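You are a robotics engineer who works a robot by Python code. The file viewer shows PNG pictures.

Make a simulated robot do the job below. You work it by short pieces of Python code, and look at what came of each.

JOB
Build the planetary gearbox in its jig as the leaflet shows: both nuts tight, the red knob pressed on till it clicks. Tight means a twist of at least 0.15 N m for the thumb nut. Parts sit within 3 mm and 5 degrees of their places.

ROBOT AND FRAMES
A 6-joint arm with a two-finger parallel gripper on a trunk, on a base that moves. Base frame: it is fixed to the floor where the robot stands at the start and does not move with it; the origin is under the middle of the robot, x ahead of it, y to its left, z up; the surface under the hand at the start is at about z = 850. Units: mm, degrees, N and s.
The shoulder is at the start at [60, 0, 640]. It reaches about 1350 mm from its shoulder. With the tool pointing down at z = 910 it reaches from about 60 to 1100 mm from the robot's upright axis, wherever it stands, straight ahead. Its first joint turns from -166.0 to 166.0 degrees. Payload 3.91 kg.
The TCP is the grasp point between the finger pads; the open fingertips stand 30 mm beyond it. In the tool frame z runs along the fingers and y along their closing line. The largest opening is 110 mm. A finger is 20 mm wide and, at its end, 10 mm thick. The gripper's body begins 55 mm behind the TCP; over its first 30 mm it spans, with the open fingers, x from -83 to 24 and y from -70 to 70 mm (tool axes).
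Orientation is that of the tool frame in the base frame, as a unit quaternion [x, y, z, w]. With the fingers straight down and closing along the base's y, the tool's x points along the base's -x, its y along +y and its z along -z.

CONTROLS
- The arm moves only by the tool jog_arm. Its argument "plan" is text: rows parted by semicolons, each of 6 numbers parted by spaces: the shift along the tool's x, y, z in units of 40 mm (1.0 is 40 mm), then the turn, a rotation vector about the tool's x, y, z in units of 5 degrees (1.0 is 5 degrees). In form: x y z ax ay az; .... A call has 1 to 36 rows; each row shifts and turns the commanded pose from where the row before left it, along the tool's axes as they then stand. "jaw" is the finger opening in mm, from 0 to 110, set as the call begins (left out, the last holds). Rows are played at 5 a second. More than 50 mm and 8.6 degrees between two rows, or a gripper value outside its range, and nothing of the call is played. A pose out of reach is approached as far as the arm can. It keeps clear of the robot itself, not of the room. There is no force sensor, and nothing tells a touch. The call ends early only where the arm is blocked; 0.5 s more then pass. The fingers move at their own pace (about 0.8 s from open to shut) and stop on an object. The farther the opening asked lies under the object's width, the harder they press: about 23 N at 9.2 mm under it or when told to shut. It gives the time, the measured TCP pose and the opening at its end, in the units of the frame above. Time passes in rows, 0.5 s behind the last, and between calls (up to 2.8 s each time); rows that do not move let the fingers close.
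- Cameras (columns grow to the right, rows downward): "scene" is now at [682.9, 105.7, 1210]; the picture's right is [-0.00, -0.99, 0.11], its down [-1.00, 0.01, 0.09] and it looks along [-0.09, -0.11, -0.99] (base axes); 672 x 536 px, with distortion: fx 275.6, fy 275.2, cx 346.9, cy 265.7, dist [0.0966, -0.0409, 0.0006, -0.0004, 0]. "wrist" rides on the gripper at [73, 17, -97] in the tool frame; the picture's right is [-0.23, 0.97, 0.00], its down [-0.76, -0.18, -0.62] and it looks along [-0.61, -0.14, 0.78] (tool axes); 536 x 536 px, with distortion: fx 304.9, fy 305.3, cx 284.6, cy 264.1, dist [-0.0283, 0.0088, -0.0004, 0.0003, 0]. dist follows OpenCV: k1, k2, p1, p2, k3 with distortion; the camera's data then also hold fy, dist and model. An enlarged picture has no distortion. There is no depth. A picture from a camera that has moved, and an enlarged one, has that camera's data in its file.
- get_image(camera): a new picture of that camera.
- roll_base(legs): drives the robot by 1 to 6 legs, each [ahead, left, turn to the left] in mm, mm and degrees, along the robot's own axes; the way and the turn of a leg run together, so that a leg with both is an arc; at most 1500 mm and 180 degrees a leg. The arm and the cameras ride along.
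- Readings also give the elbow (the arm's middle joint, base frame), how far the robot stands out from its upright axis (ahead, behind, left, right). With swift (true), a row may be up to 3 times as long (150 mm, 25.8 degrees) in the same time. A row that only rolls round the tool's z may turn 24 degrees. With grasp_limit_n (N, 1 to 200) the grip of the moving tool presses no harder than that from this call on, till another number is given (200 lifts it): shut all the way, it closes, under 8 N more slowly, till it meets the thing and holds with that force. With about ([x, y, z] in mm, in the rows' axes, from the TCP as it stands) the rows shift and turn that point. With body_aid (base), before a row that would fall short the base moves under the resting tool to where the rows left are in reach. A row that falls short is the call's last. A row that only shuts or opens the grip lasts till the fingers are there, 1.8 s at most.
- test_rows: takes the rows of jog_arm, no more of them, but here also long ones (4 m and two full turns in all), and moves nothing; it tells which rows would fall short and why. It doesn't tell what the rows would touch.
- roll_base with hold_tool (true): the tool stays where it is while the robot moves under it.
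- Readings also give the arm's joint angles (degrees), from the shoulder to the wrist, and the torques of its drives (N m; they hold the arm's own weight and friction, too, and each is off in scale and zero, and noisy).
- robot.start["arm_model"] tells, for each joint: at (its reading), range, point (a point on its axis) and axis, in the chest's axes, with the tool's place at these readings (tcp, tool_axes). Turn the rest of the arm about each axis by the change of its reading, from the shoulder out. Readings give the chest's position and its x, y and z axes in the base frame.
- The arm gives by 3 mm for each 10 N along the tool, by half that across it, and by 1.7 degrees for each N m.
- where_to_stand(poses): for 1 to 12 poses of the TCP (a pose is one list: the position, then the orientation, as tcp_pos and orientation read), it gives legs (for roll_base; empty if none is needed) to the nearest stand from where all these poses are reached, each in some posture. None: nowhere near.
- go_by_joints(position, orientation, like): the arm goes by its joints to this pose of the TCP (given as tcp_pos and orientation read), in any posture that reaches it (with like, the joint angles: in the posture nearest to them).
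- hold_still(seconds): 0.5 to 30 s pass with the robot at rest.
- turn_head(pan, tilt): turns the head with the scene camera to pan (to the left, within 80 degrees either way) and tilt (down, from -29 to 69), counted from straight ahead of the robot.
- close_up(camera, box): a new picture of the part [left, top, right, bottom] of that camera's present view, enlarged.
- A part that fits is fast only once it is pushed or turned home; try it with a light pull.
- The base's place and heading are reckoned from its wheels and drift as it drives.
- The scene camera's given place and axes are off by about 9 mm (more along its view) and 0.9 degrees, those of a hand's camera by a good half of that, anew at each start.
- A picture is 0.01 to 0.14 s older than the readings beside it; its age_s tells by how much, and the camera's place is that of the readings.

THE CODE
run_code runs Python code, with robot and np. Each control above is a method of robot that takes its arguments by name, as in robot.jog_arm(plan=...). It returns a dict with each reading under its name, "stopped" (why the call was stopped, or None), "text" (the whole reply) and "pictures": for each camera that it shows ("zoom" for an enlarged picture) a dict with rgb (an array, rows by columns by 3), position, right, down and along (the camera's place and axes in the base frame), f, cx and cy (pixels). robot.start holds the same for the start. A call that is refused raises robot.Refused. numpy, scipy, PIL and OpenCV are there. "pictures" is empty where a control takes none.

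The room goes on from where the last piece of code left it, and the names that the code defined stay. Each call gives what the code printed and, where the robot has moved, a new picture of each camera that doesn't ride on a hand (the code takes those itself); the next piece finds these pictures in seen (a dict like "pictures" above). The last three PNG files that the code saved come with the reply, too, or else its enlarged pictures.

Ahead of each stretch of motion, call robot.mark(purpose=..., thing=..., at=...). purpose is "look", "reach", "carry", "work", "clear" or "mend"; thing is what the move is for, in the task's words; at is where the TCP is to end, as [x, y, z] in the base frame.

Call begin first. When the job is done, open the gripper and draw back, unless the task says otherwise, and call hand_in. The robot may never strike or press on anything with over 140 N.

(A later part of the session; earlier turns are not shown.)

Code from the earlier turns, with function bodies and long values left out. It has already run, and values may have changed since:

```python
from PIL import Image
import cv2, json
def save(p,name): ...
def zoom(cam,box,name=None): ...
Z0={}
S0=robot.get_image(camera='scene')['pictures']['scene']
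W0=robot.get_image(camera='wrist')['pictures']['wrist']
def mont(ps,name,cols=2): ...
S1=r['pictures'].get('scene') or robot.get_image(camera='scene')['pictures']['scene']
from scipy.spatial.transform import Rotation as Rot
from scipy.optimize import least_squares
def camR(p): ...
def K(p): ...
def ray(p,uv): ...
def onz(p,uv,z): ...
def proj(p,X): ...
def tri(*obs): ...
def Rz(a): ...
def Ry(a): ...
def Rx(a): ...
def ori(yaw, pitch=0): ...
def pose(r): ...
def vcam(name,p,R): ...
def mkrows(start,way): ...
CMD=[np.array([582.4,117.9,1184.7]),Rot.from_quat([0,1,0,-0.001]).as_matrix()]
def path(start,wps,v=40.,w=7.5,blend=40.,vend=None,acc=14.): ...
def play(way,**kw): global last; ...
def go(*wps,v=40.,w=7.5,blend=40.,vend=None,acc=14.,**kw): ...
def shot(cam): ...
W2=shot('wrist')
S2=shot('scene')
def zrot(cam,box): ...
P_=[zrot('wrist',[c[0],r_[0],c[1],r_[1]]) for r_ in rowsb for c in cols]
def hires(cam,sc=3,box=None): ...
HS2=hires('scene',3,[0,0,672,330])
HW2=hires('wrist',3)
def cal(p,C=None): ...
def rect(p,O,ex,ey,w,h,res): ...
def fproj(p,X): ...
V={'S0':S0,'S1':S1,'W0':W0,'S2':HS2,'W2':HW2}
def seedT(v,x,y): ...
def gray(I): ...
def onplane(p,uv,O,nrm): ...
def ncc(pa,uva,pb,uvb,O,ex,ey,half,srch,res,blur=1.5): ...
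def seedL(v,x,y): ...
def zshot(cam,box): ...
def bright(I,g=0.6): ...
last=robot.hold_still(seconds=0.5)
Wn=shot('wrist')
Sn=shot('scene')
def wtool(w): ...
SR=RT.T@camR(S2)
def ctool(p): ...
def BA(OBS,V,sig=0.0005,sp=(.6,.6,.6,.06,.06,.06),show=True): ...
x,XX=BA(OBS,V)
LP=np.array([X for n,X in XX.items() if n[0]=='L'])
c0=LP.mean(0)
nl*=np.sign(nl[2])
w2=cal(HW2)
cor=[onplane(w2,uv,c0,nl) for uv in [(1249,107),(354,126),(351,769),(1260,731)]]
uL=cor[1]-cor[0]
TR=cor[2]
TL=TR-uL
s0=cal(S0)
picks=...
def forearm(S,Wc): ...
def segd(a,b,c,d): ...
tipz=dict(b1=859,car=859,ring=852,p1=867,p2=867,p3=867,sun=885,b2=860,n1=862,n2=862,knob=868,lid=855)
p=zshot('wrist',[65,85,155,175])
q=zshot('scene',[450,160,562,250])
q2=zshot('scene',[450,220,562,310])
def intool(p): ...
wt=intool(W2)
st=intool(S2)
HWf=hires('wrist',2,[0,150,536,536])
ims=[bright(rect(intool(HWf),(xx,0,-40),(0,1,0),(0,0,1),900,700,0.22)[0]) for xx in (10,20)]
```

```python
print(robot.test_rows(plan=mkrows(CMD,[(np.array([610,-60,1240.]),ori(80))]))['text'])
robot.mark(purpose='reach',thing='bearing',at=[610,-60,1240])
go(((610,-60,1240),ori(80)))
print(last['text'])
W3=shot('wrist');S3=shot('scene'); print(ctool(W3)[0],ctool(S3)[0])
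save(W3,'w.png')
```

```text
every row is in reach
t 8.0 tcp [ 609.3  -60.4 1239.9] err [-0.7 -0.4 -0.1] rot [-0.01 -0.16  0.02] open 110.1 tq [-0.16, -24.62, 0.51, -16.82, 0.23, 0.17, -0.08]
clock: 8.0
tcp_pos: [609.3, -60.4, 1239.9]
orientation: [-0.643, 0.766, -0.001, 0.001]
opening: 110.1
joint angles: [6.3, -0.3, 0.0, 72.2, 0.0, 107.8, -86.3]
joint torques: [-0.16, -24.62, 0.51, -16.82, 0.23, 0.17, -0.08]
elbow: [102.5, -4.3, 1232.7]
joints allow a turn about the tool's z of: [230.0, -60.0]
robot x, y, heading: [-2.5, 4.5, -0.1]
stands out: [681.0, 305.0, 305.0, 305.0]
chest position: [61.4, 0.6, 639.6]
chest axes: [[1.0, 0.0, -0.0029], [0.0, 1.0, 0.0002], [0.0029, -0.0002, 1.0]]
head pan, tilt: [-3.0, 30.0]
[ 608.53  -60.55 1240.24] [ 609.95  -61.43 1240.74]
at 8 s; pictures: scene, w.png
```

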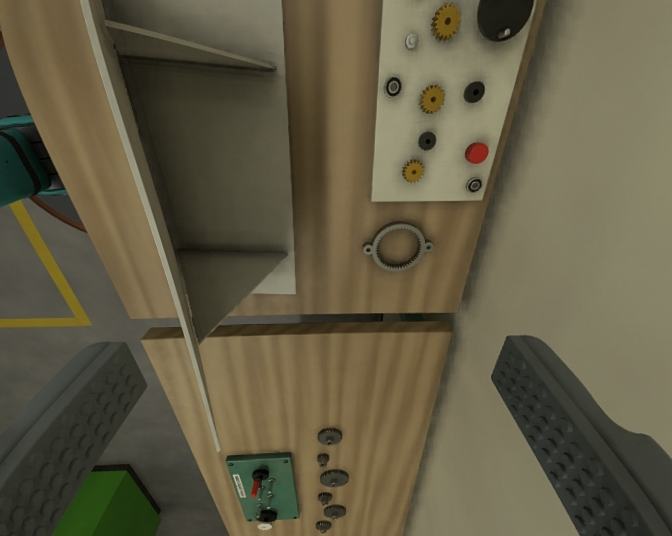

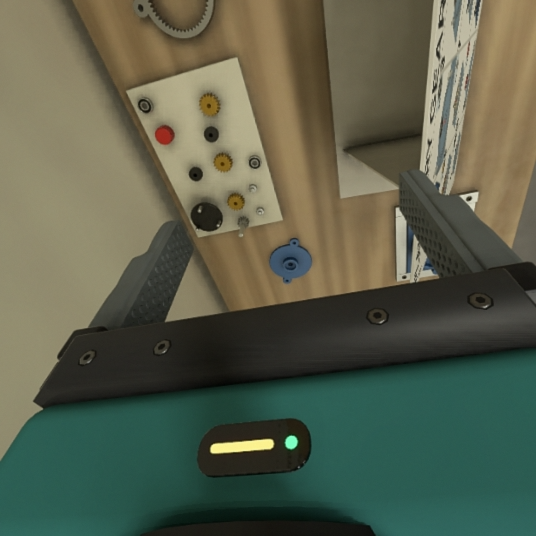

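```python
def rel(S,W):
    t,R=wtool(W); return R.T@(S['position']-t),R.T@camR(S)
for S,W in ((S1,W0),(S2,W2),(Sn,Wn),(S3,W3)):
    t,Q=rel(S,W); print(t,Rot.from_matrix(SR.T@Q).as_rotvec(degrees=True),S['age_s'])
S3b=shot('scene'); print(S3b['position'],S3['position'],S3b['age_s'])
HS3=hires('scene',3,[0,0,672,536]); HW3=hires('wrist',3,[100,0,536,300])
save(HS3,'a.png')
```

```text
[-56.34  -4.8  -28.56] [-0.09 -0.04  0.03] 0.085
[-55.7   -5.06 -28.18] [0. 0. 0.] 0.082
[-55.66  -5.01 -28.22] [ 0.  0. -0.] 0.091
[-55.11  -6.54 -28.63] [-0.04  0.03 -0.08] 0.089
[ 624.6   -7.4 1268.8] [ 624.6   -7.4 1268.8] 0.089
at 8 s; pictures: none, as the robot has not moved
```

```python
ims=[]
for S in (S1,S2,S3):
    I=bright(S['rgb'][320:536]); ims.append(cv2.resize(I,None,fx=2,fy=2,interpolation=cv2.INTER_CUBIC))
mont(ims,'b.png',1)
def hp(I):
    g=gray(I); return cv2.GaussianBlur(g,(0,0),0.7)-cv2.GaussianBlur(g,(0,0),3)
def shift2(A,B,x,y,h=12,m=18):
    T=A[y-h:y+h+1,x-h:x+h+1]; x0=max(x-h-m,0);y0=max(y-h-m,0); I=B[y0:y+h+m+1,x0:x+h+m+1]
    c=cv2.matchTemplate(I,T,cv2.TM_CCOEFF_NORMED); j,i=np.unravel_index(c.argmax(),c.shape)
    try:
        dx=0.5*(c[j,i-1]-c[j,i+1])/(c[j,i-1]-2*c[j,i]+c[j+1-1,i+1]);dy=0.5*(c[j-1,i]-c[j+1,i])/(c[j-1,i]-2*c[j,i]+c[j+1,i])
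    except: dx=dy=0
    return round(float(x0+i+h+dx-x),1),round(float(y0+j+h+dy-y),1),round(float(c.max()),2)
for S in (S1,S3):
    print([shift2(hp(S2['rgb']),hp(S['rgb']),x_,y_) for x_,y_ in [(125,375),(90,420),(45,490),(530,370),(570,420),(620,490)]])
print([shift2(hp(W2['rgb']),hp(W3['rgb']),x_,y_) for x_,y_ in [(87,358),(162,347),(378,316),(481,300),(291,442)]])
```

```text
[(0.2, -2.0, 0.76), (0.9, -3.2, 0.77), (1.1, -3.6, 0.86), (-0.7, -2.1, 0.7), (-1.0, -2.8, 0.59), (-11.2, 6.1, 0.7)]
[(-11.2, -1.1, 0.85), (-12.9, -1.3, 0.86), (-3.0, 7.5, 0.87), (-12.1, -0.2, 0.66), (-13.7, -0.2, 0.44), (-17.6, -1.9, 0.43)]
[(-0.1, -0.4, 0.6), (-0.1, -0.4, 0.74), (-0.1, -0.3, 0.8), (-0.3, -0.3, 0.67), (0.0, -0.0, 1.0)]
at 8 s; pictures: b.png
```

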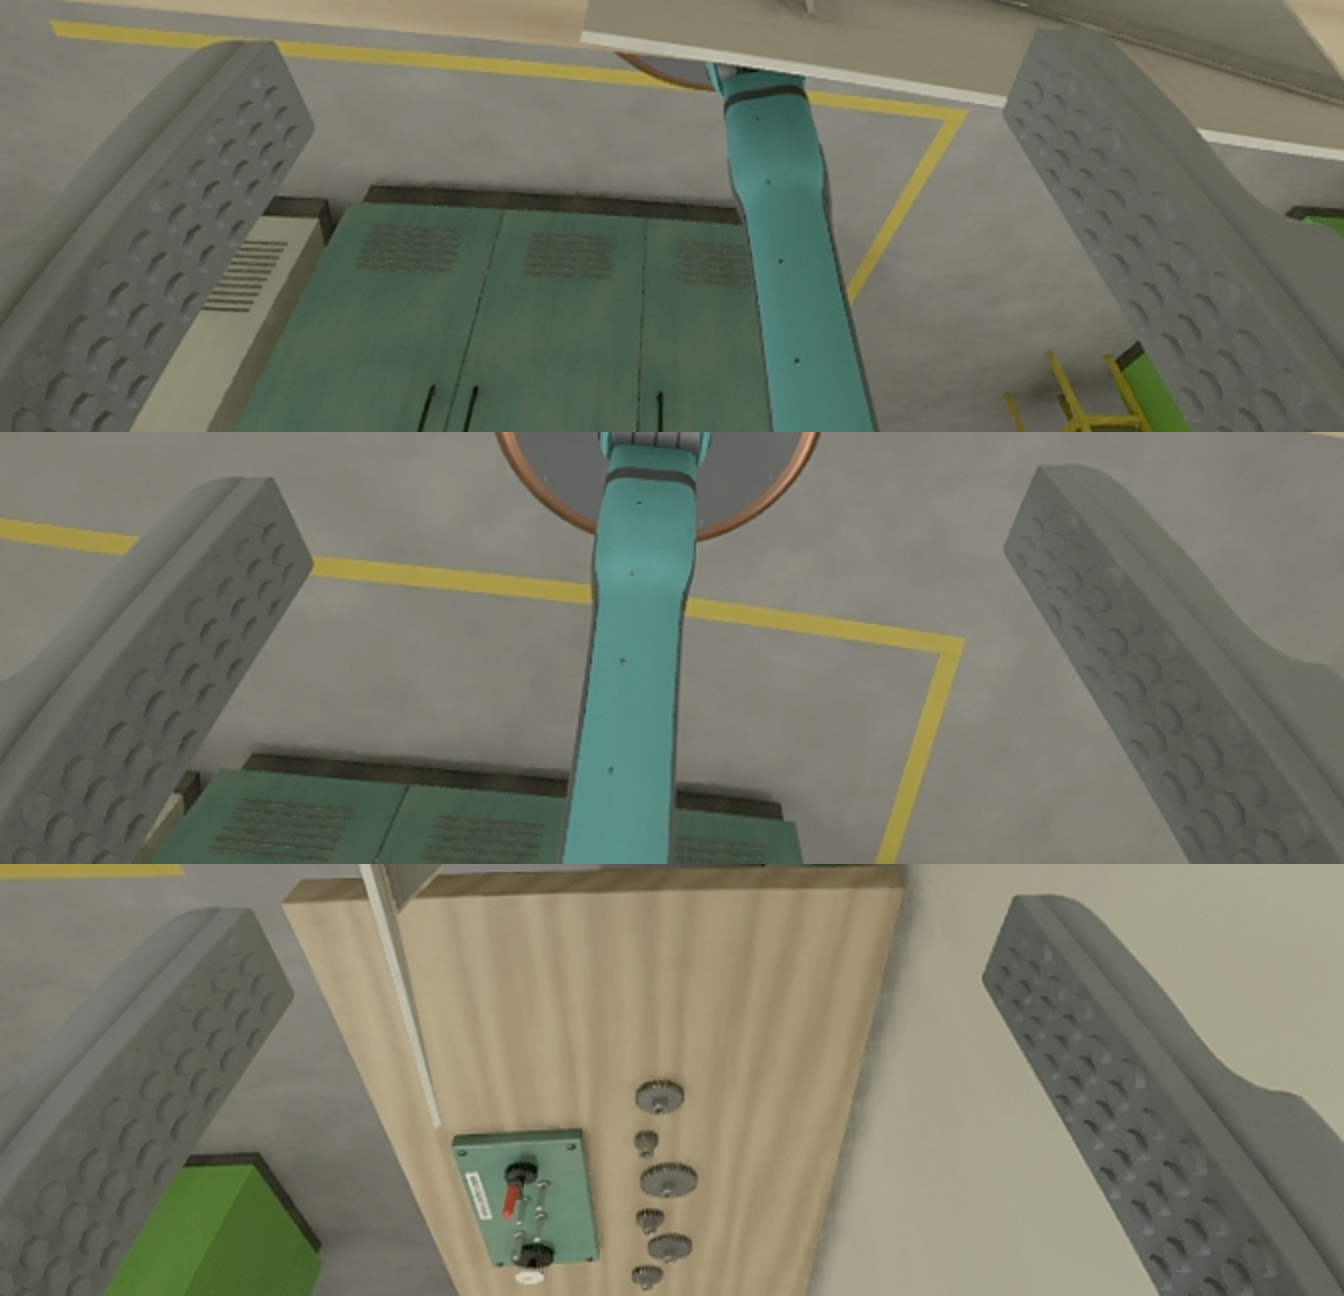

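```python
robot.mark(purpose='look',thing='forearm clearance over the leaflet easel',at=[610,-60,1240])
last=robot.turn_head(pan=80,tilt=20); print(last['text'])
S4=shot('scene'); W4=shot('wrist'); print(rel(S4,W4))
```

```text
clock: 10.0
tcp_pos: [608.7, -60.8, 1242.9]
orientation: [-0.642, 0.767, -0.001, 0.001]
opening: 110.1
joint angles: [6.3, -0.4, 0.0, 72.1, 0.0, 107.9, -86.3]
joint torques: [0.14, -23.97, 0.02, -15.47, 0.15, 0.16, -0.12]
elbow: [103.5, -5.3, 1235.1]
robot x, y, heading: [-2.5, 4.5, -0.1]
stands out: [680.0, 305.0, 305.0, 305.0]
chest position: [61.4, 0.6, 639.6]
chest axes: [[1.0, 0.0, -0.0028], [0.0, 1.0, 0.0002], [0.0028, -0.0002, 1.0]]
head pan, tilt: [80.1, 20.0]
(array([ -73.63,  102.2 , -110.74]), array([[-0.  ,  0.94,  0.34],
       [-0.17, -0.34,  0.93],
       [ 0.98, -0.06,  0.16]]))
at 10 s; pictures: scene
```

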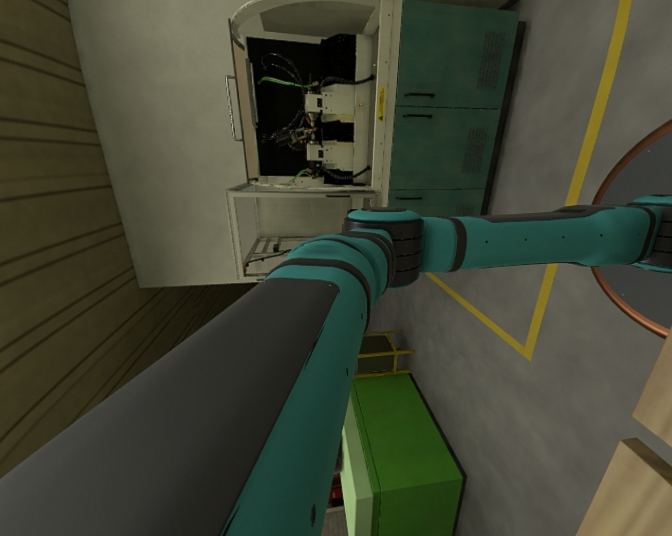

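```python
s4=cal(S4); t4,R4=wtool(W4); Wc=t4-R4[:,2]*205
E,F0,th=forearm(np.array([60,0,640.]),Wc); print(t4,Wc,E,F0)
ax=(F0-Wc)/557
I=bright(S4['rgb']).copy()
for s_ in range(60,560,20):
    q=fproj(s4,Wc+ax*s_)[0]; cv2.circle(I,(int(q[0]),int(q[1])),2,(255,0,0),-1)
q=fproj(s4,E)[0]; cv2.circle(I,(int(q[0]),int(q[1])),3,(255,255,0),-1)
Image.fromarray(cv2.resize(I,None,fx=1.6,fy=1.6,interpolation=cv2.INTER_CUBIC)).save('a.png')
def l2l(uv):
    o,v=ray(s4,uv); n=np.cross(v,ax); n/=np.linalg.norm(n); d=(o-Wc)@n
    s=np.linalg.lstsq(np.c_[ax,-v,n],o-Wc,rcond=None)[0]; return round(abs(d),1),round(s[0]),(n*np.sign(d)).round(2).tolist()
for uv in [(326,534),(335,470),(344,420),(353,370),(362,330),(370,300),(0,477),(100,399),(200,328),(265,280)]: print(uv,l2l(uv))
```

```text
[ 607.32  -60.85 1242.71] [ 606.59  -60.55 1447.7 ] [  93.28   -3.69 1234.06] [  79.34   -2.14 1277.87]
Traceback (most recent call last):
  File "code23", line 7, in <module>
    q=fproj(s4,Wc+ax*s_)[0]; cv2.circle(I,(int(q[0]),int(q[1])),2,(255,0,0),-1)
                             ~~~~~~~~~~^^^^^^^^^^^^^^^^^^^^^^^^^^^^^^^^^^^^^^^^
cv2.error: OpenCV(4.12.0) :-1: error: (-5:Bad argument) in function 'circle'
> Overload resolution failed:
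>  - Can't parse 'center'. Sequence item with index 0 has a wrong type
>  - Can't parse 'center'. Sequence item with index 0 has a wrong type
at 10 s; pictures: none, as the robot has not moved
```

```python
def dots(I,uvs,col=(255,0,0),r=1):
    for q in np.atleast_2d(uvs):
        if np.all(np.abs(q)<1e4): cv2.circle(I,(int(round(q[0]*8)),int(round(q[1]*8))),int(r*8),col,-1,cv2.LINE_AA,3)
I=np.ascontiguousarray(bright(S4['rgb']))
dots(I,fproj(s4,Wc+np.outer(np.arange(140,560,20),ax)),r=2); dots(I,fproj(s4,E),(255,255,0),3); dots(I,fproj(s4,[60,0,640]),(255,255,0),3)
Image.fromarray(cv2.resize(I,None,fx=1.6,fy=1.6,interpolation=cv2.INTER_CUBIC)).save('a.png')
def l2l(uv):
    o,v=ray(s4,uv); n=np.cross(v,ax); n/=np.linalg.norm(n); d=(o-Wc)@n
    s=np.linalg.lstsq(np.c_[ax,-v,n],o-Wc,rcond=None)[0]; return round(abs(d),1),round(s[0]),(n*np.sign(d)).round(2).tolist()
for uv in [(326,534),(335,470),(344,420),(353,370),(362,330),(370,300),(0,477),(100,399),(200,328),(265,280)]: print(uv,l2l(uv))
```

```text
(326, 534) (np.float64(44.1), 171, [0.29, -0.17, -0.94])
(335, 470) (np.float64(43.3), 190, [0.28, -0.18, -0.94])
(344, 420) (np.float64(43.2), 211, [0.28, -0.18, -0.94])
(353, 370) (np.float64(43.0), 244, [0.28, -0.18, -0.94])
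(362, 330) (np.float64(43.9), 287, [0.28, -0.17, -0.94])
(370, 300) (np.float64(46.1), 339, [0.29, -0.15, -0.95])
(0, 477) (np.float64(37.3), 149, [-0.1, 0.81, 0.58])
(100, 399) (np.float64(37.6), 173, [-0.1, 0.81, 0.58])
(200, 328) (np.float64(36.8), 216, [-0.1, 0.81, 0.58])
(265, 280) (np.float64(36.6), 282, [-0.1, 0.8, 0.59])
at 10 s; pictures: a.png
```

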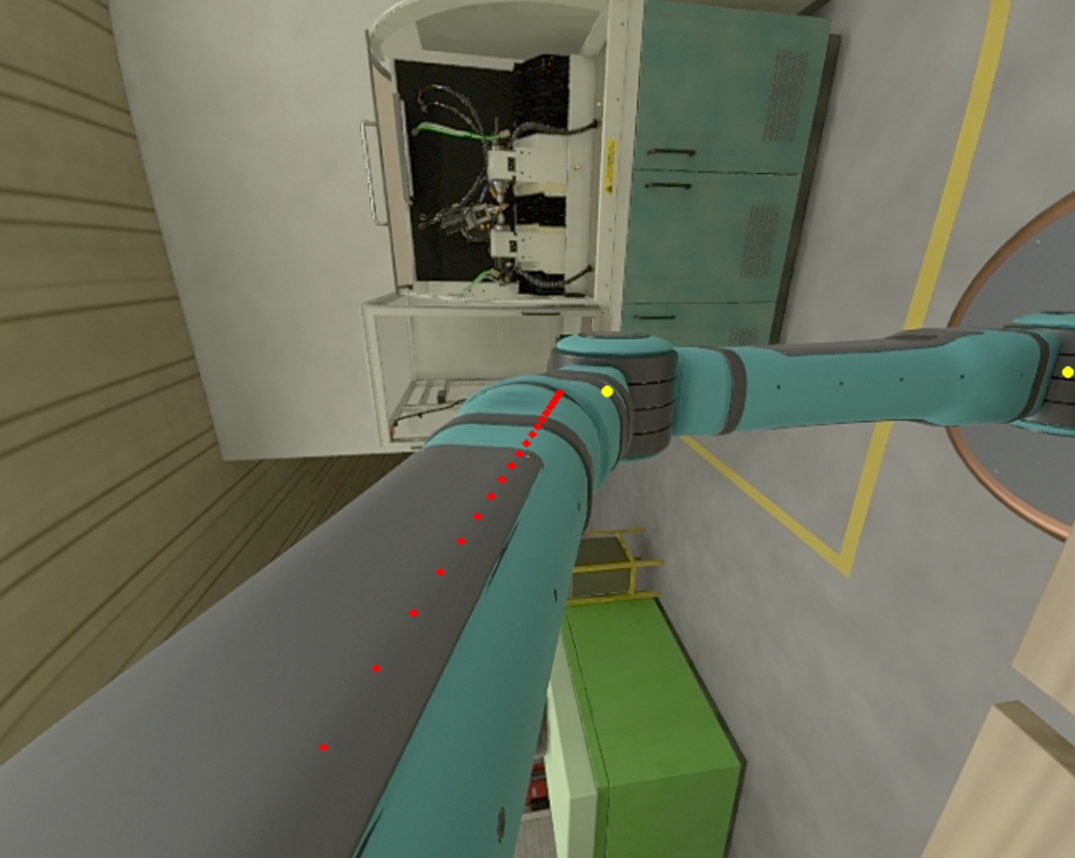

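```python
w3=cal(HW3); s3=cal(HS3)
# top edge of the easel in the new views
I=np.ascontiguousarray(HW3['rgb'].copy()); dots(I,fproj(w3,TL+np.linspace(0,1,60)[:,None]*(TR-TL)),r=2)
J=np.ascontiguousarray(HS3['rgb'].copy()); dots(J,fproj(s3,TL+np.linspace(0,1,60)[:,None]*(TR-TL)),r=2)
mont([I[:,700:],J[:1400,100:800]],'a.png')
nW=np.array([0.986,-0.168,0]); lW=np.array([0.168,0.986,0])
def clear(S,p,tip,tilt,back=5):
    e=p-S;e[2]=0;e/=np.linalg.norm(e); Wc=np.r_[p[:2],tip]+235*(np.sin(np.radians(tilt))*e+np.array([0,0,np.cos(np.radians(tilt))]))
    E,F0,th=forearm(S,Wc); m=233-(S@nW+(e@nW)*208/np.tan(np.radians(th))+48/np.sin(np.radians(th)))
    return min(segd(Wc,F0,TL,TR)[0],segd(Wc,F0,TL+back*np.array([.85,-.19,-.5]),TR+back*np.array([.85,-.19,-.5]))[0]),m
tipz.update(b1=862,b2=862,ring=855)
for dn,dl in [(50,0),(50,60),(50,100),(50,150),(60,100),(70,100)]:
    S=np.array([60,0,640.])+dn*nW+dl*lW
    print((dn,dl),'  '.join('%s %d'%(n,clear(S,p,tipz[n],0)[0]) for n,p in picks.items()),'| b1',[int(clear(S,picks['b1'],862,t)[0]) for t in (8,12,16,20)],'ring',[int(clear(S,picks['ring'],855,t)[0]) for t in (8,12,16)],'table',[int(clear(S,picks[n],tipz[n],t)[1]) for n,t in (('b2',0),('car',0),('ring',12),('b1',16))])
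```

```text
(50, 0) b1 42  car 67  ring 49  p1 59  p2 58  p3 55  sun 68  b2 72  n1 66  n2 56  knob 73  lid 45 | b1 [49, 52, 54, 55] ring [56, 58, 60] table [15, 14, 30, 35]
(50, 60) b1 41  car 67  ring 49  p1 58  p2 57  p3 55  sun 68  b2 72  n1 66  n2 56  knob 73  lid 55 | b1 [49, 52, 54, 55] ring [56, 58, 59] table [14, 18, 26, 38]
(50, 100) b1 40  car 67  ring 49  p1 58  p2 57  p3 55  sun 68  b2 72  n1 66  n2 55  knob 72  lid 63 | b1 [49, 51, 54, 55] ring [56, 58, 59] table [12, 19, 23, 39]
(50, 150) b1 40  car 67  ring 50  p1 57  p2 57  p3 55  sun 67  b2 71  n1 66  n2 56  knob 72  lid 75 | b1 [49, 51, 53, 55] ring [56, 57, 58] table [10, 21, 18, 39]
(60, 100) b1 41  car 68  ring 50  p1 58  p2 58  p3 56  sun 68  b2 73  n1 67  n2 56  knob 74  lid 63 | b1 [49, 52, 54, 56] ring [57, 59, 60] table [6, 13, 16, 33]
(70, 100) b1 41  car 69  ring 51  p1 59  p2 58  p3 56  sun 69  b2 75  n1 68  n2 56  knob 75  lid 62 | b1 [49, 52, 55, 56] ring [58, 60, 62] table [0, 7, 10, 26]
at 10 s; pictures: a.png
```

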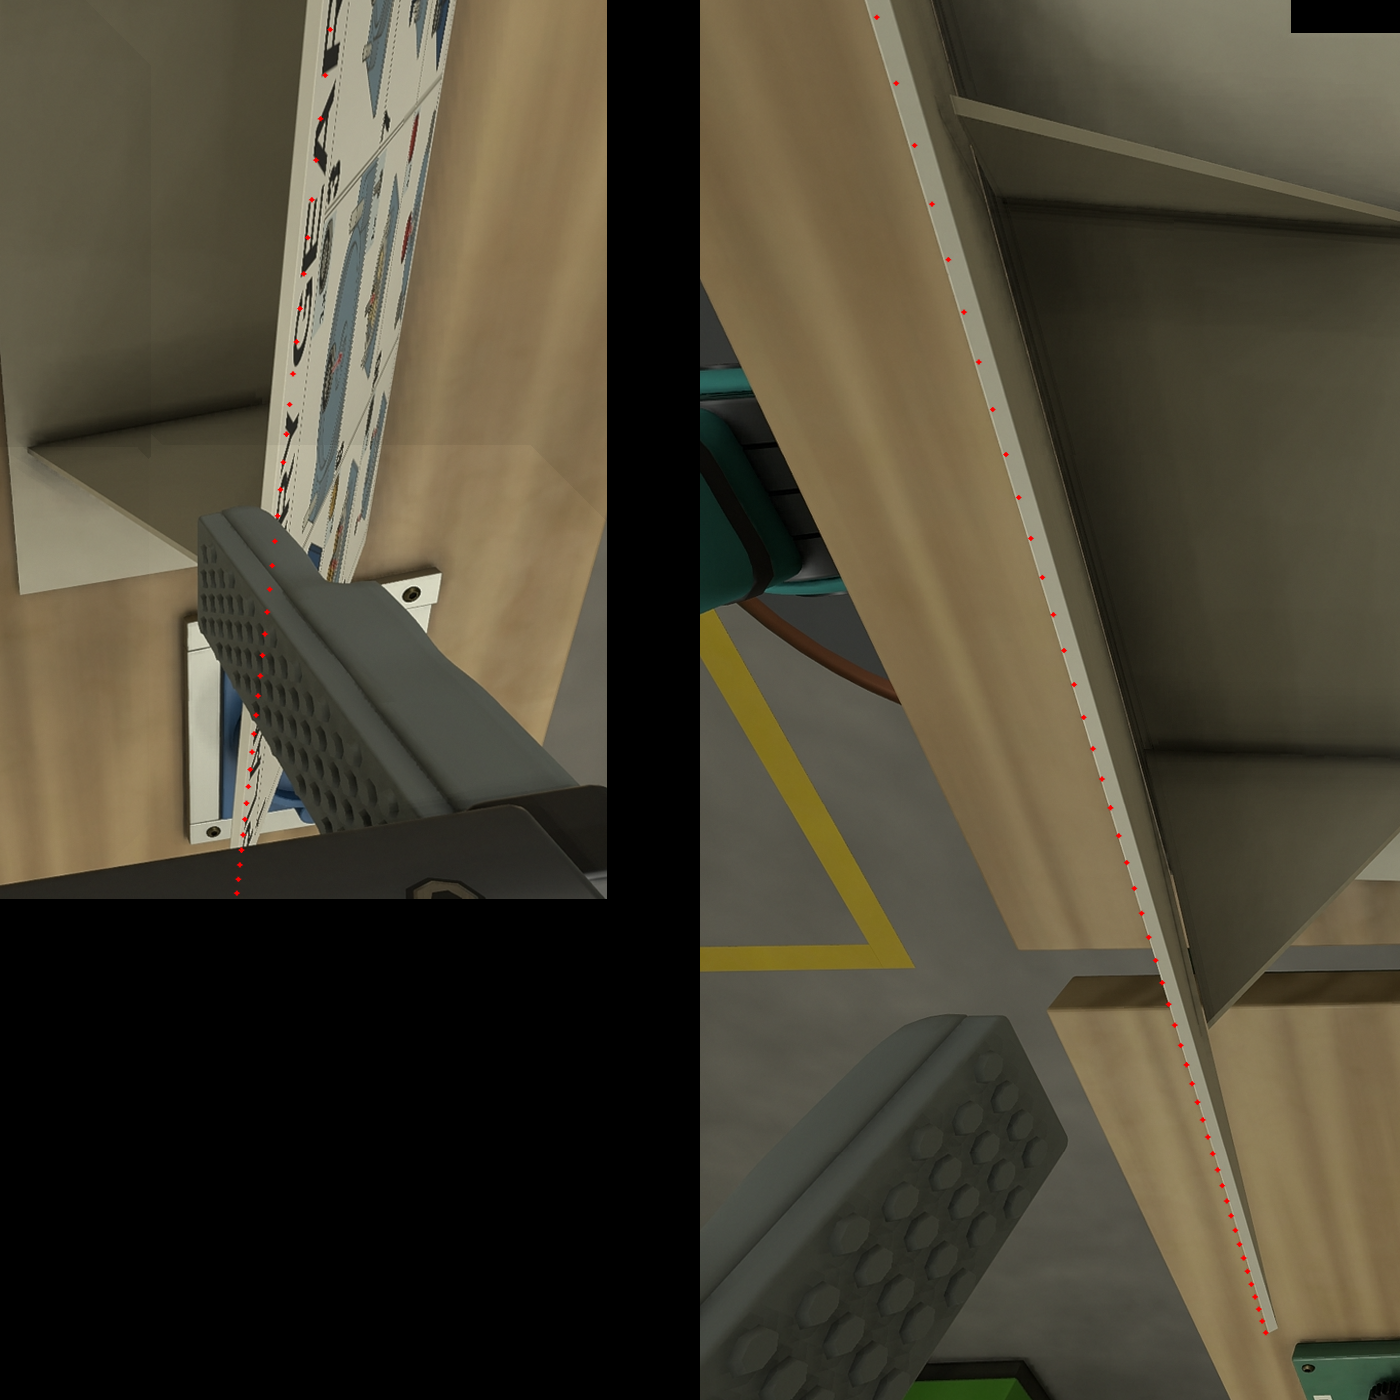

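```python
robot.mark(purpose='reach',thing='bearing',at=[665,21,1240])
last=robot.turn_head(pan=0,tilt=28); print(last['text'])
last=robot.roll_base(legs=[[56,82,0]]); print(last['text'])
W5=shot('wrist');S5=shot('scene'); print(wtool(W5)[0],rel(S5,W5)); save(W5,'w.png')
```

```text
clock: 11.9
tcp_pos: [608.6, -60.8, 1242.9]
orientation: [-0.642, 0.767, -0.001, 0.001]
opening: 110.1
joint angles: [6.3, -0.4, 0.0, 72.1, 0.0, 107.9, -86.3]
joint torques: [0.12, -24.21, 0.16, -15.8, 0.07, 0.12, -0.11]
elbow: [103.5, -5.3, 1235.1]
robot x, y, heading: [-2.5, 4.5, -0.1]
stands out: [680.0, 305.0, 305.0, 305.0]
chest position: [61.4, 0.6, 639.6]
chest axes: [[1.0, 0.0, -0.0028], [0.0, 1.0, 0.0002], [0.0028, -0.0002, 1.0]]
head pan, tilt: [-0.1, 28.0]
clock: 13.3
tcp_pos: [666.0, 22.3, 1241.7]
orientation: [-0.643, 0.766, -0.001, 0.001]
opening: 110.1
joint angles: [6.3, -0.4, 0.0, 72.1, 0.0, 107.9, -86.3]
joint torques: [-0.08, -24.7, 0.31, -16.31, 0.23, 0.15, 0.01]
elbow: [159.2, 79.9, 1234.0]
robot x, y, heading: [55.6, 86.6, 0.5]
stands out: [680.0, 305.0, 305.0, 305.0]
chest position: [117.1, 83.0, 639.0]
chest axes: [[1.0, 0.001, -0.0029], [-0.001, 1.0, 0.0002], [0.0029, -0.0002, 1.0]]
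head pan, tilt: [-0.1, 28.0]
[ 664.5    22.94 1241.29] (array([-58.77,  -0.97, -27.73]), array([[-0.  ,  0.88,  0.47],
       [-1.  ,  0.  , -0.  ],
       [-0.  , -0.47,  0.88]]))
at 13 s; pictures: scene, w.png
```

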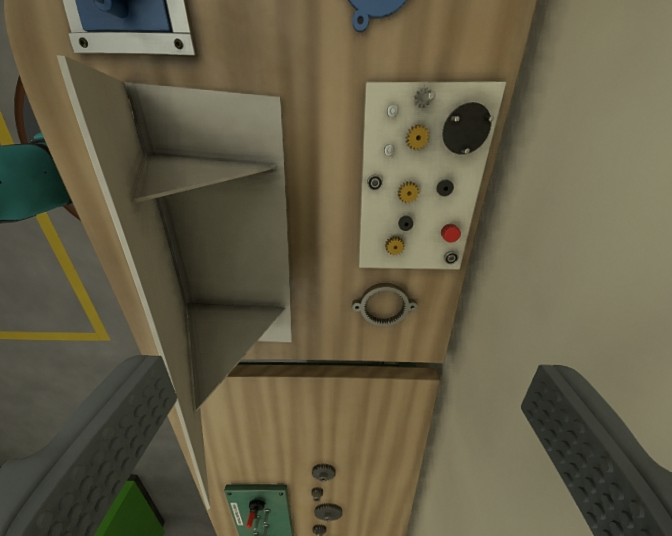

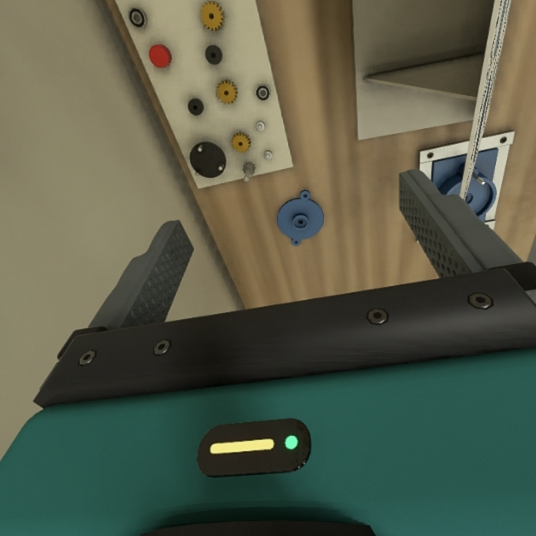

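```python
HS5=hires('scene',4,[30,0,530,360]); HW5=hires('wrist',4,[110,0,536,270])
for k,p in dict(S3=HS3,W3=HW3,S5=HS5,W5=HW5).items(): V[k]=p; p['grp']='P'+k[1]
ims=[rect(cal(V[k]),(750,10,865),(0,-1,0),(-1,0,0),900,360,0.65)[0] for k in ('S0','W0','S3','W3','S5','W5')]
mont(ims,'a1.png')
```

```text
at 13 s; pictures: a1.png
```

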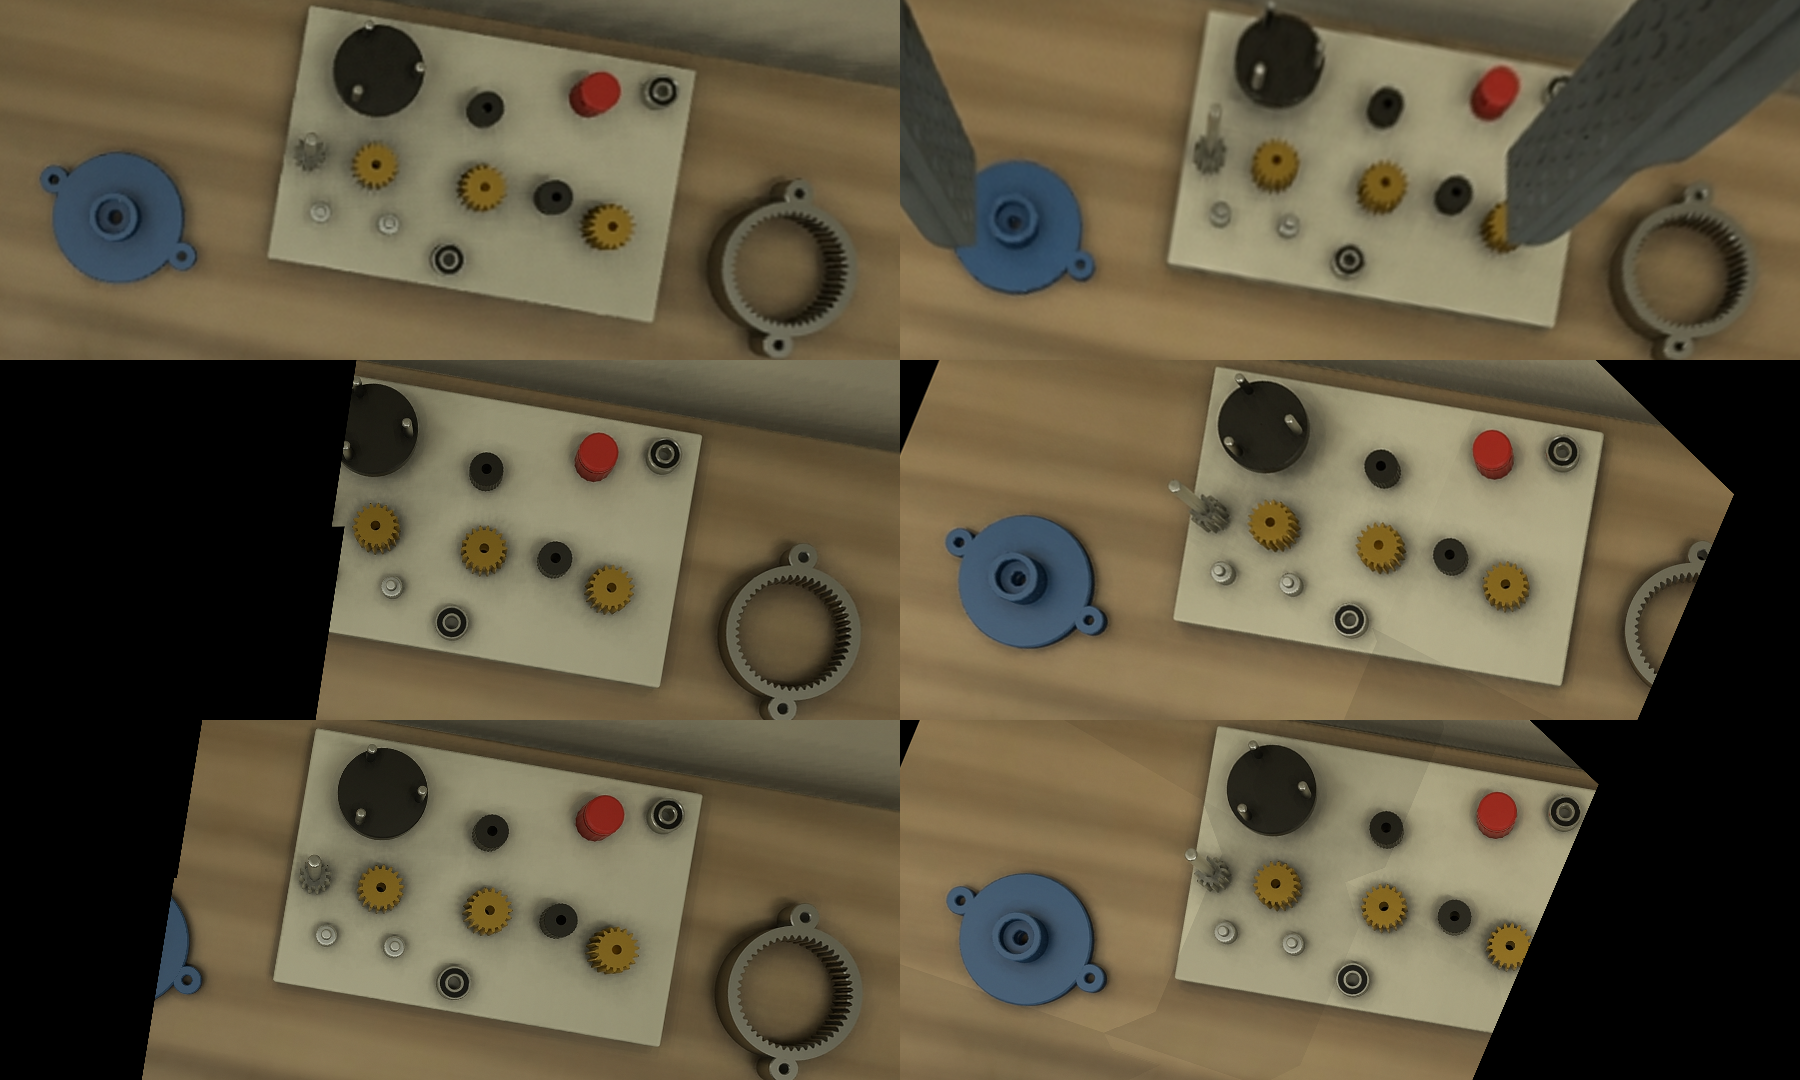

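```python
from scipy import ndimage as ndi
EX=np.array([0,-1.,0]);EY=np.array([-1.,0,0])
def lum(I): return np.log(I.astype(np.float32)@np.float32([.4,.4,.2])+12)
def circ(p,C,r,pol=1,srch=2.5,dr=0.5,res=0.08,blur=0.15,arc=None,feat=lum,ex=EX,ey=EY,win=0.45):
    """p: calibrated view. pol=+1 brighter outside, -1 darker outside, 0 any. arc: list of (a0,a1) base azimuth deg. returns centre, radius, rms, frac, points"""
    C=np.array(C,float); n=int((r+srch+dr+1.2)/res); I,_=rect(p,C,ex,ey,2*n+1,2*n+1,res)
    G=cv2.GaussianBlur(feat(I),(0,0),blur/res); gy,gx=np.gradient(G)
    A=np.arange(0,360,2.)
    if arc: A=A[np.any([((A-a0)%360)<=((a1-a0)%360) for a0,a1 in arc],axis=0)]
    c_,s_=-np.sin(np.radians(A)),-np.cos(np.radians(A))
    def g(x,y):
        v=ndi.map_coordinates(gx,[y,x],order=1)*c_+ndi.map_coordinates(gy,[y,x],order=1)*s_
        return np.abs(v) if pol==0 else v*pol
    st=max(0.2,srch/14)/res; o=np.arange(-srch/res,srch/res+1e-6,st); best=(-1e9,)
    X,Y=[a.reshape(-1,1) for a in np.meshgrid(o,o)]
    for rr in (np.arange(r-dr,r+dr+1e-6,0.2) if dr>0 else [r]):
        v=g(n+X+rr/res*c_,n+Y+rr/res*s_); sc=(np.sign(v)*np.sqrt(np.abs(v))).mean(1); k=sc.argmax()
        if sc[k]>best[0]: best=(sc[k],n+X[k,0],n+Y[k,0],rr/res)
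    q=np.array(best[1:])
    for w_ in (win,win*0.7):
        t=np.arange(-w_/res,w_/res+.01,0.25)[:,None]
        v=g(q[0]+(q[2]+t)*c_,q[1]+(q[2]+t)*s_); k=v.argmax(0); m=v.max(0); ok=(k>0)&(k<len(t)-1)&(m>0.25*np.percentile(m,70))
        if ok.sum()<8: return C,r,9,0,np.zeros((0,3))
        px=(q[0]+(q[2]+t[k,0])*c_)[ok];py=(q[1]+(q[2]+t[k,0])*s_)[ok]
        f=lambda z: np.hypot(px-z[0],py-z[1])-(z[2] if dr>0 else r/res)
        q=least_squares(f,q,loss='cauchy',f_scale=0.06/res).x
    e=f(q)*res; inl=np.abs(e)<0.15
    W=lambda x,y: C+np.multiply.outer((x-n)*res,ex)+np.multiply.outer((y-n)*res,ey)
    return W(q[0],q[1]),q[2]*res,float(np.sqrt((e[inl]**2).mean())),float(inl.sum()/len(A)),W(px[inl],py[inl])
def showc(p,C,r,half=None,size=220,extra=(),g=0.7):
    half=half or r+5; res=2*half/size; I=np.ascontiguousarray(bright(rect(p,C,EX,EY,size,size,res)[0],g))
    a=np.radians(np.arange(0,360,12)); c=(size-1)/2
    for rr in (r,)+tuple(extra): dots(I,np.c_[c+rr/res*np.cos(a),c+rr/res*np.sin(a)],r=0.7)
    return I
def vis(p,X,m=6):
    uv=fproj(p,X+np.array([[m,0,0],[-m,0,0],[0,m,0],[0,-m,0]])); h,w=p['rgb'].shape[:2]
    return np.all((uv>2)&(uv<[w-3,h-3])) and all(p['rgb'][int(b),int(a)].max()>0 for a,b in uv)
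FE={'b1':((698,10,865),9.0,1),'b2':((808,-129,865),9.0,1),'p1':((758.8,59,872),3.2,1),'p2':((744.5,-10,872),3.2,1),'p3':((719,-91.5,872),3.2,1),
    'n1':((795.5,-12,871),3.1,1),'n2':((738.5,-57,871),3.1,1),'lidR':((701.5,185.3,852),3.6,1),'lidL':((751.5,270,852),3.6,1),
    'ringN':((641.7,-205.5,863),3.5,1),'ringF':((741.7,-219.3,863),3.5,1),
    'scrFL':((517.2,355.9,858),4.8,1),'scrFR':((490.8,195.7,858),4.8,1),'scrNR':((382.6,214,858),4.8,1),'scrNL':((409.4,373.7,858),4.8,1)}
for k in ('a','b','c','ring','lid','jig'): Z0[k]['grp']='P0'; V['S0'+k]=Z0[k]
CO={};ims=[]
for n,(C,r,pol) in FE.items():
    CO[n]={}
    for v in ('S0a','S0b','S0c','S0ring','S0lid','S0jig','S2','W2','S3','W3','S5','W5'):
        p=cal(V[v])
        if not vis(p,np.array(C),r+1): continue
        if v in('S2','W2') and n[:3]!='scr': continue
        c,rr,rms,fr,_=circ(p,C,r,pol,srch=4.5,dr=0.6)
        CO[n][v]=(fproj(p,c)[0],rr,fr)
        I=showc(p,c,rr,size=150); cv2.putText(I,'%s %s'%(n,v),(2,12),0,0.42,(255,255,0)); cv2.putText(I,'%.2f %.2f'%(rr,fr),(2,145),0,0.42,(255,255,0)); ims.append(I)
mont(ims,'a1.png',11)
```

```text
at 13 s; pictures: a1.png
```

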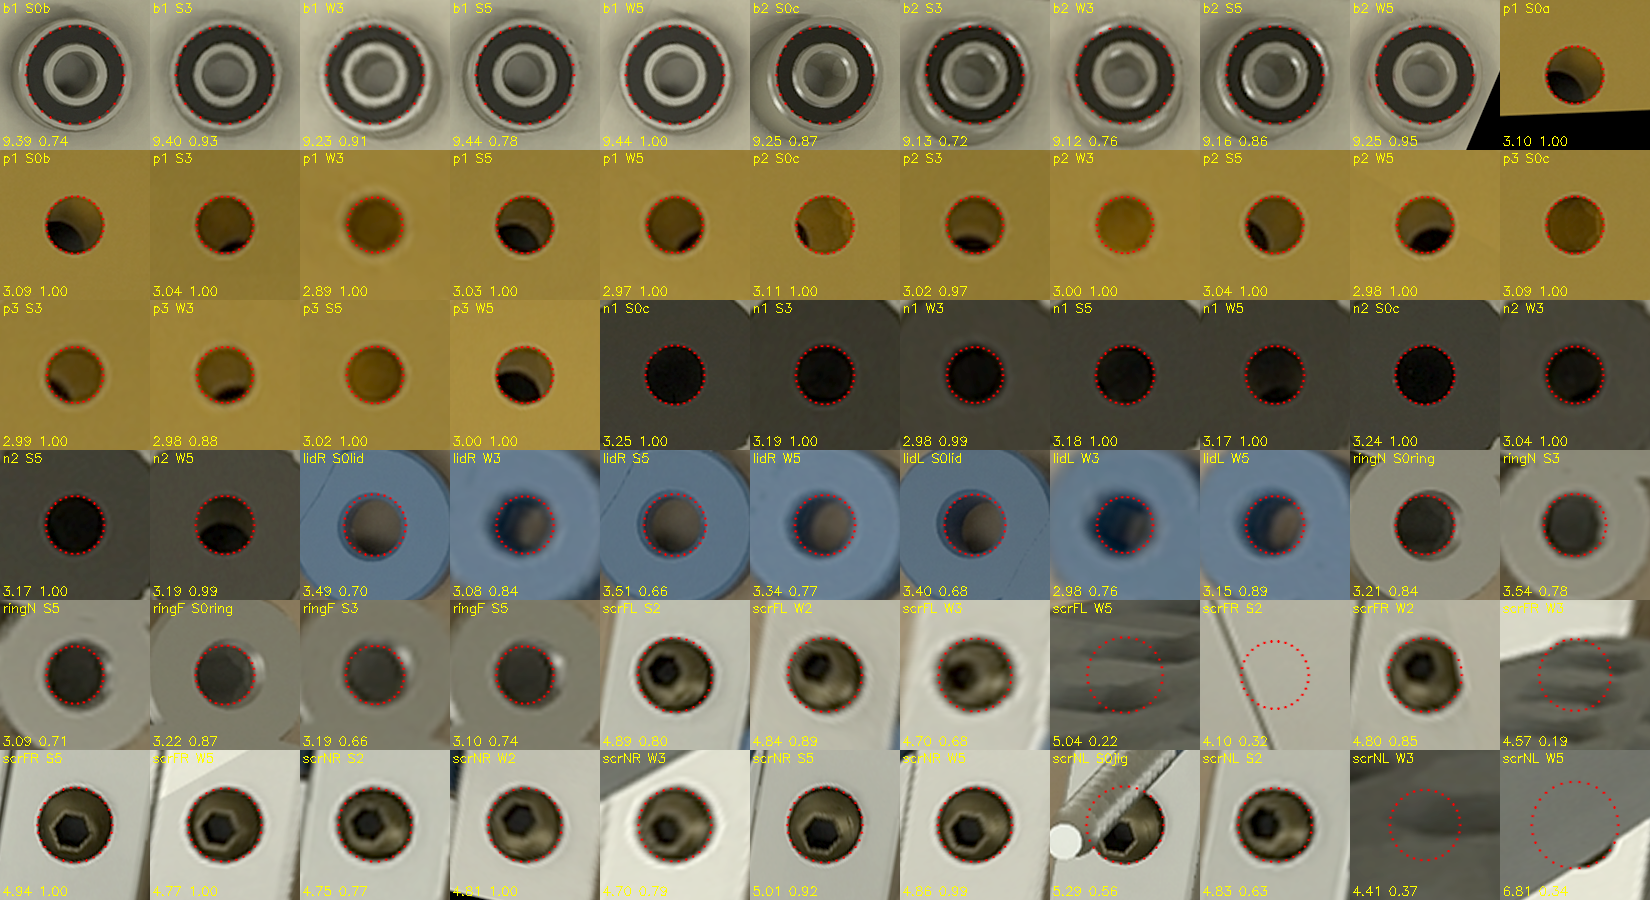

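```python
def crop(I,x,y,h,k): return cv2.resize(bright(I[y-h:y+h,x-h:x+h],.8),None,fx=k,fy=k,interpolation=cv2.INTER_CUBIC)
ims=[crop(P_[1],428,132,55,4),crop(P_[1],260,280,55,4),crop(P_[7],439,108,55,4),crop(P_[7],265,248,55,4)]
B=[]
for n in ('b1','b2'):
    for cam,ref in (('scene',S5),('wrist',W5)):
        uv=fproj(cal(ref),FE[n][0])[0]; W_,H_=(112,89.3) if cam=='scene' else (89.3,89.3)
        x0=np.clip(uv[0]-W_/2,0,None);y0=np.clip(uv[1]-H_/2,0,None)
        z=zshot(cam,[x0,y0,x0+W_,y0+H_]); B.append(showc(cal(z),np.array(FE[n][0])+[0,-2.5,0],0.01,half=17,size=440))
mont(ims+B,'a1.png',4)
```

```text
at 13 s; pictures: a1.png
```

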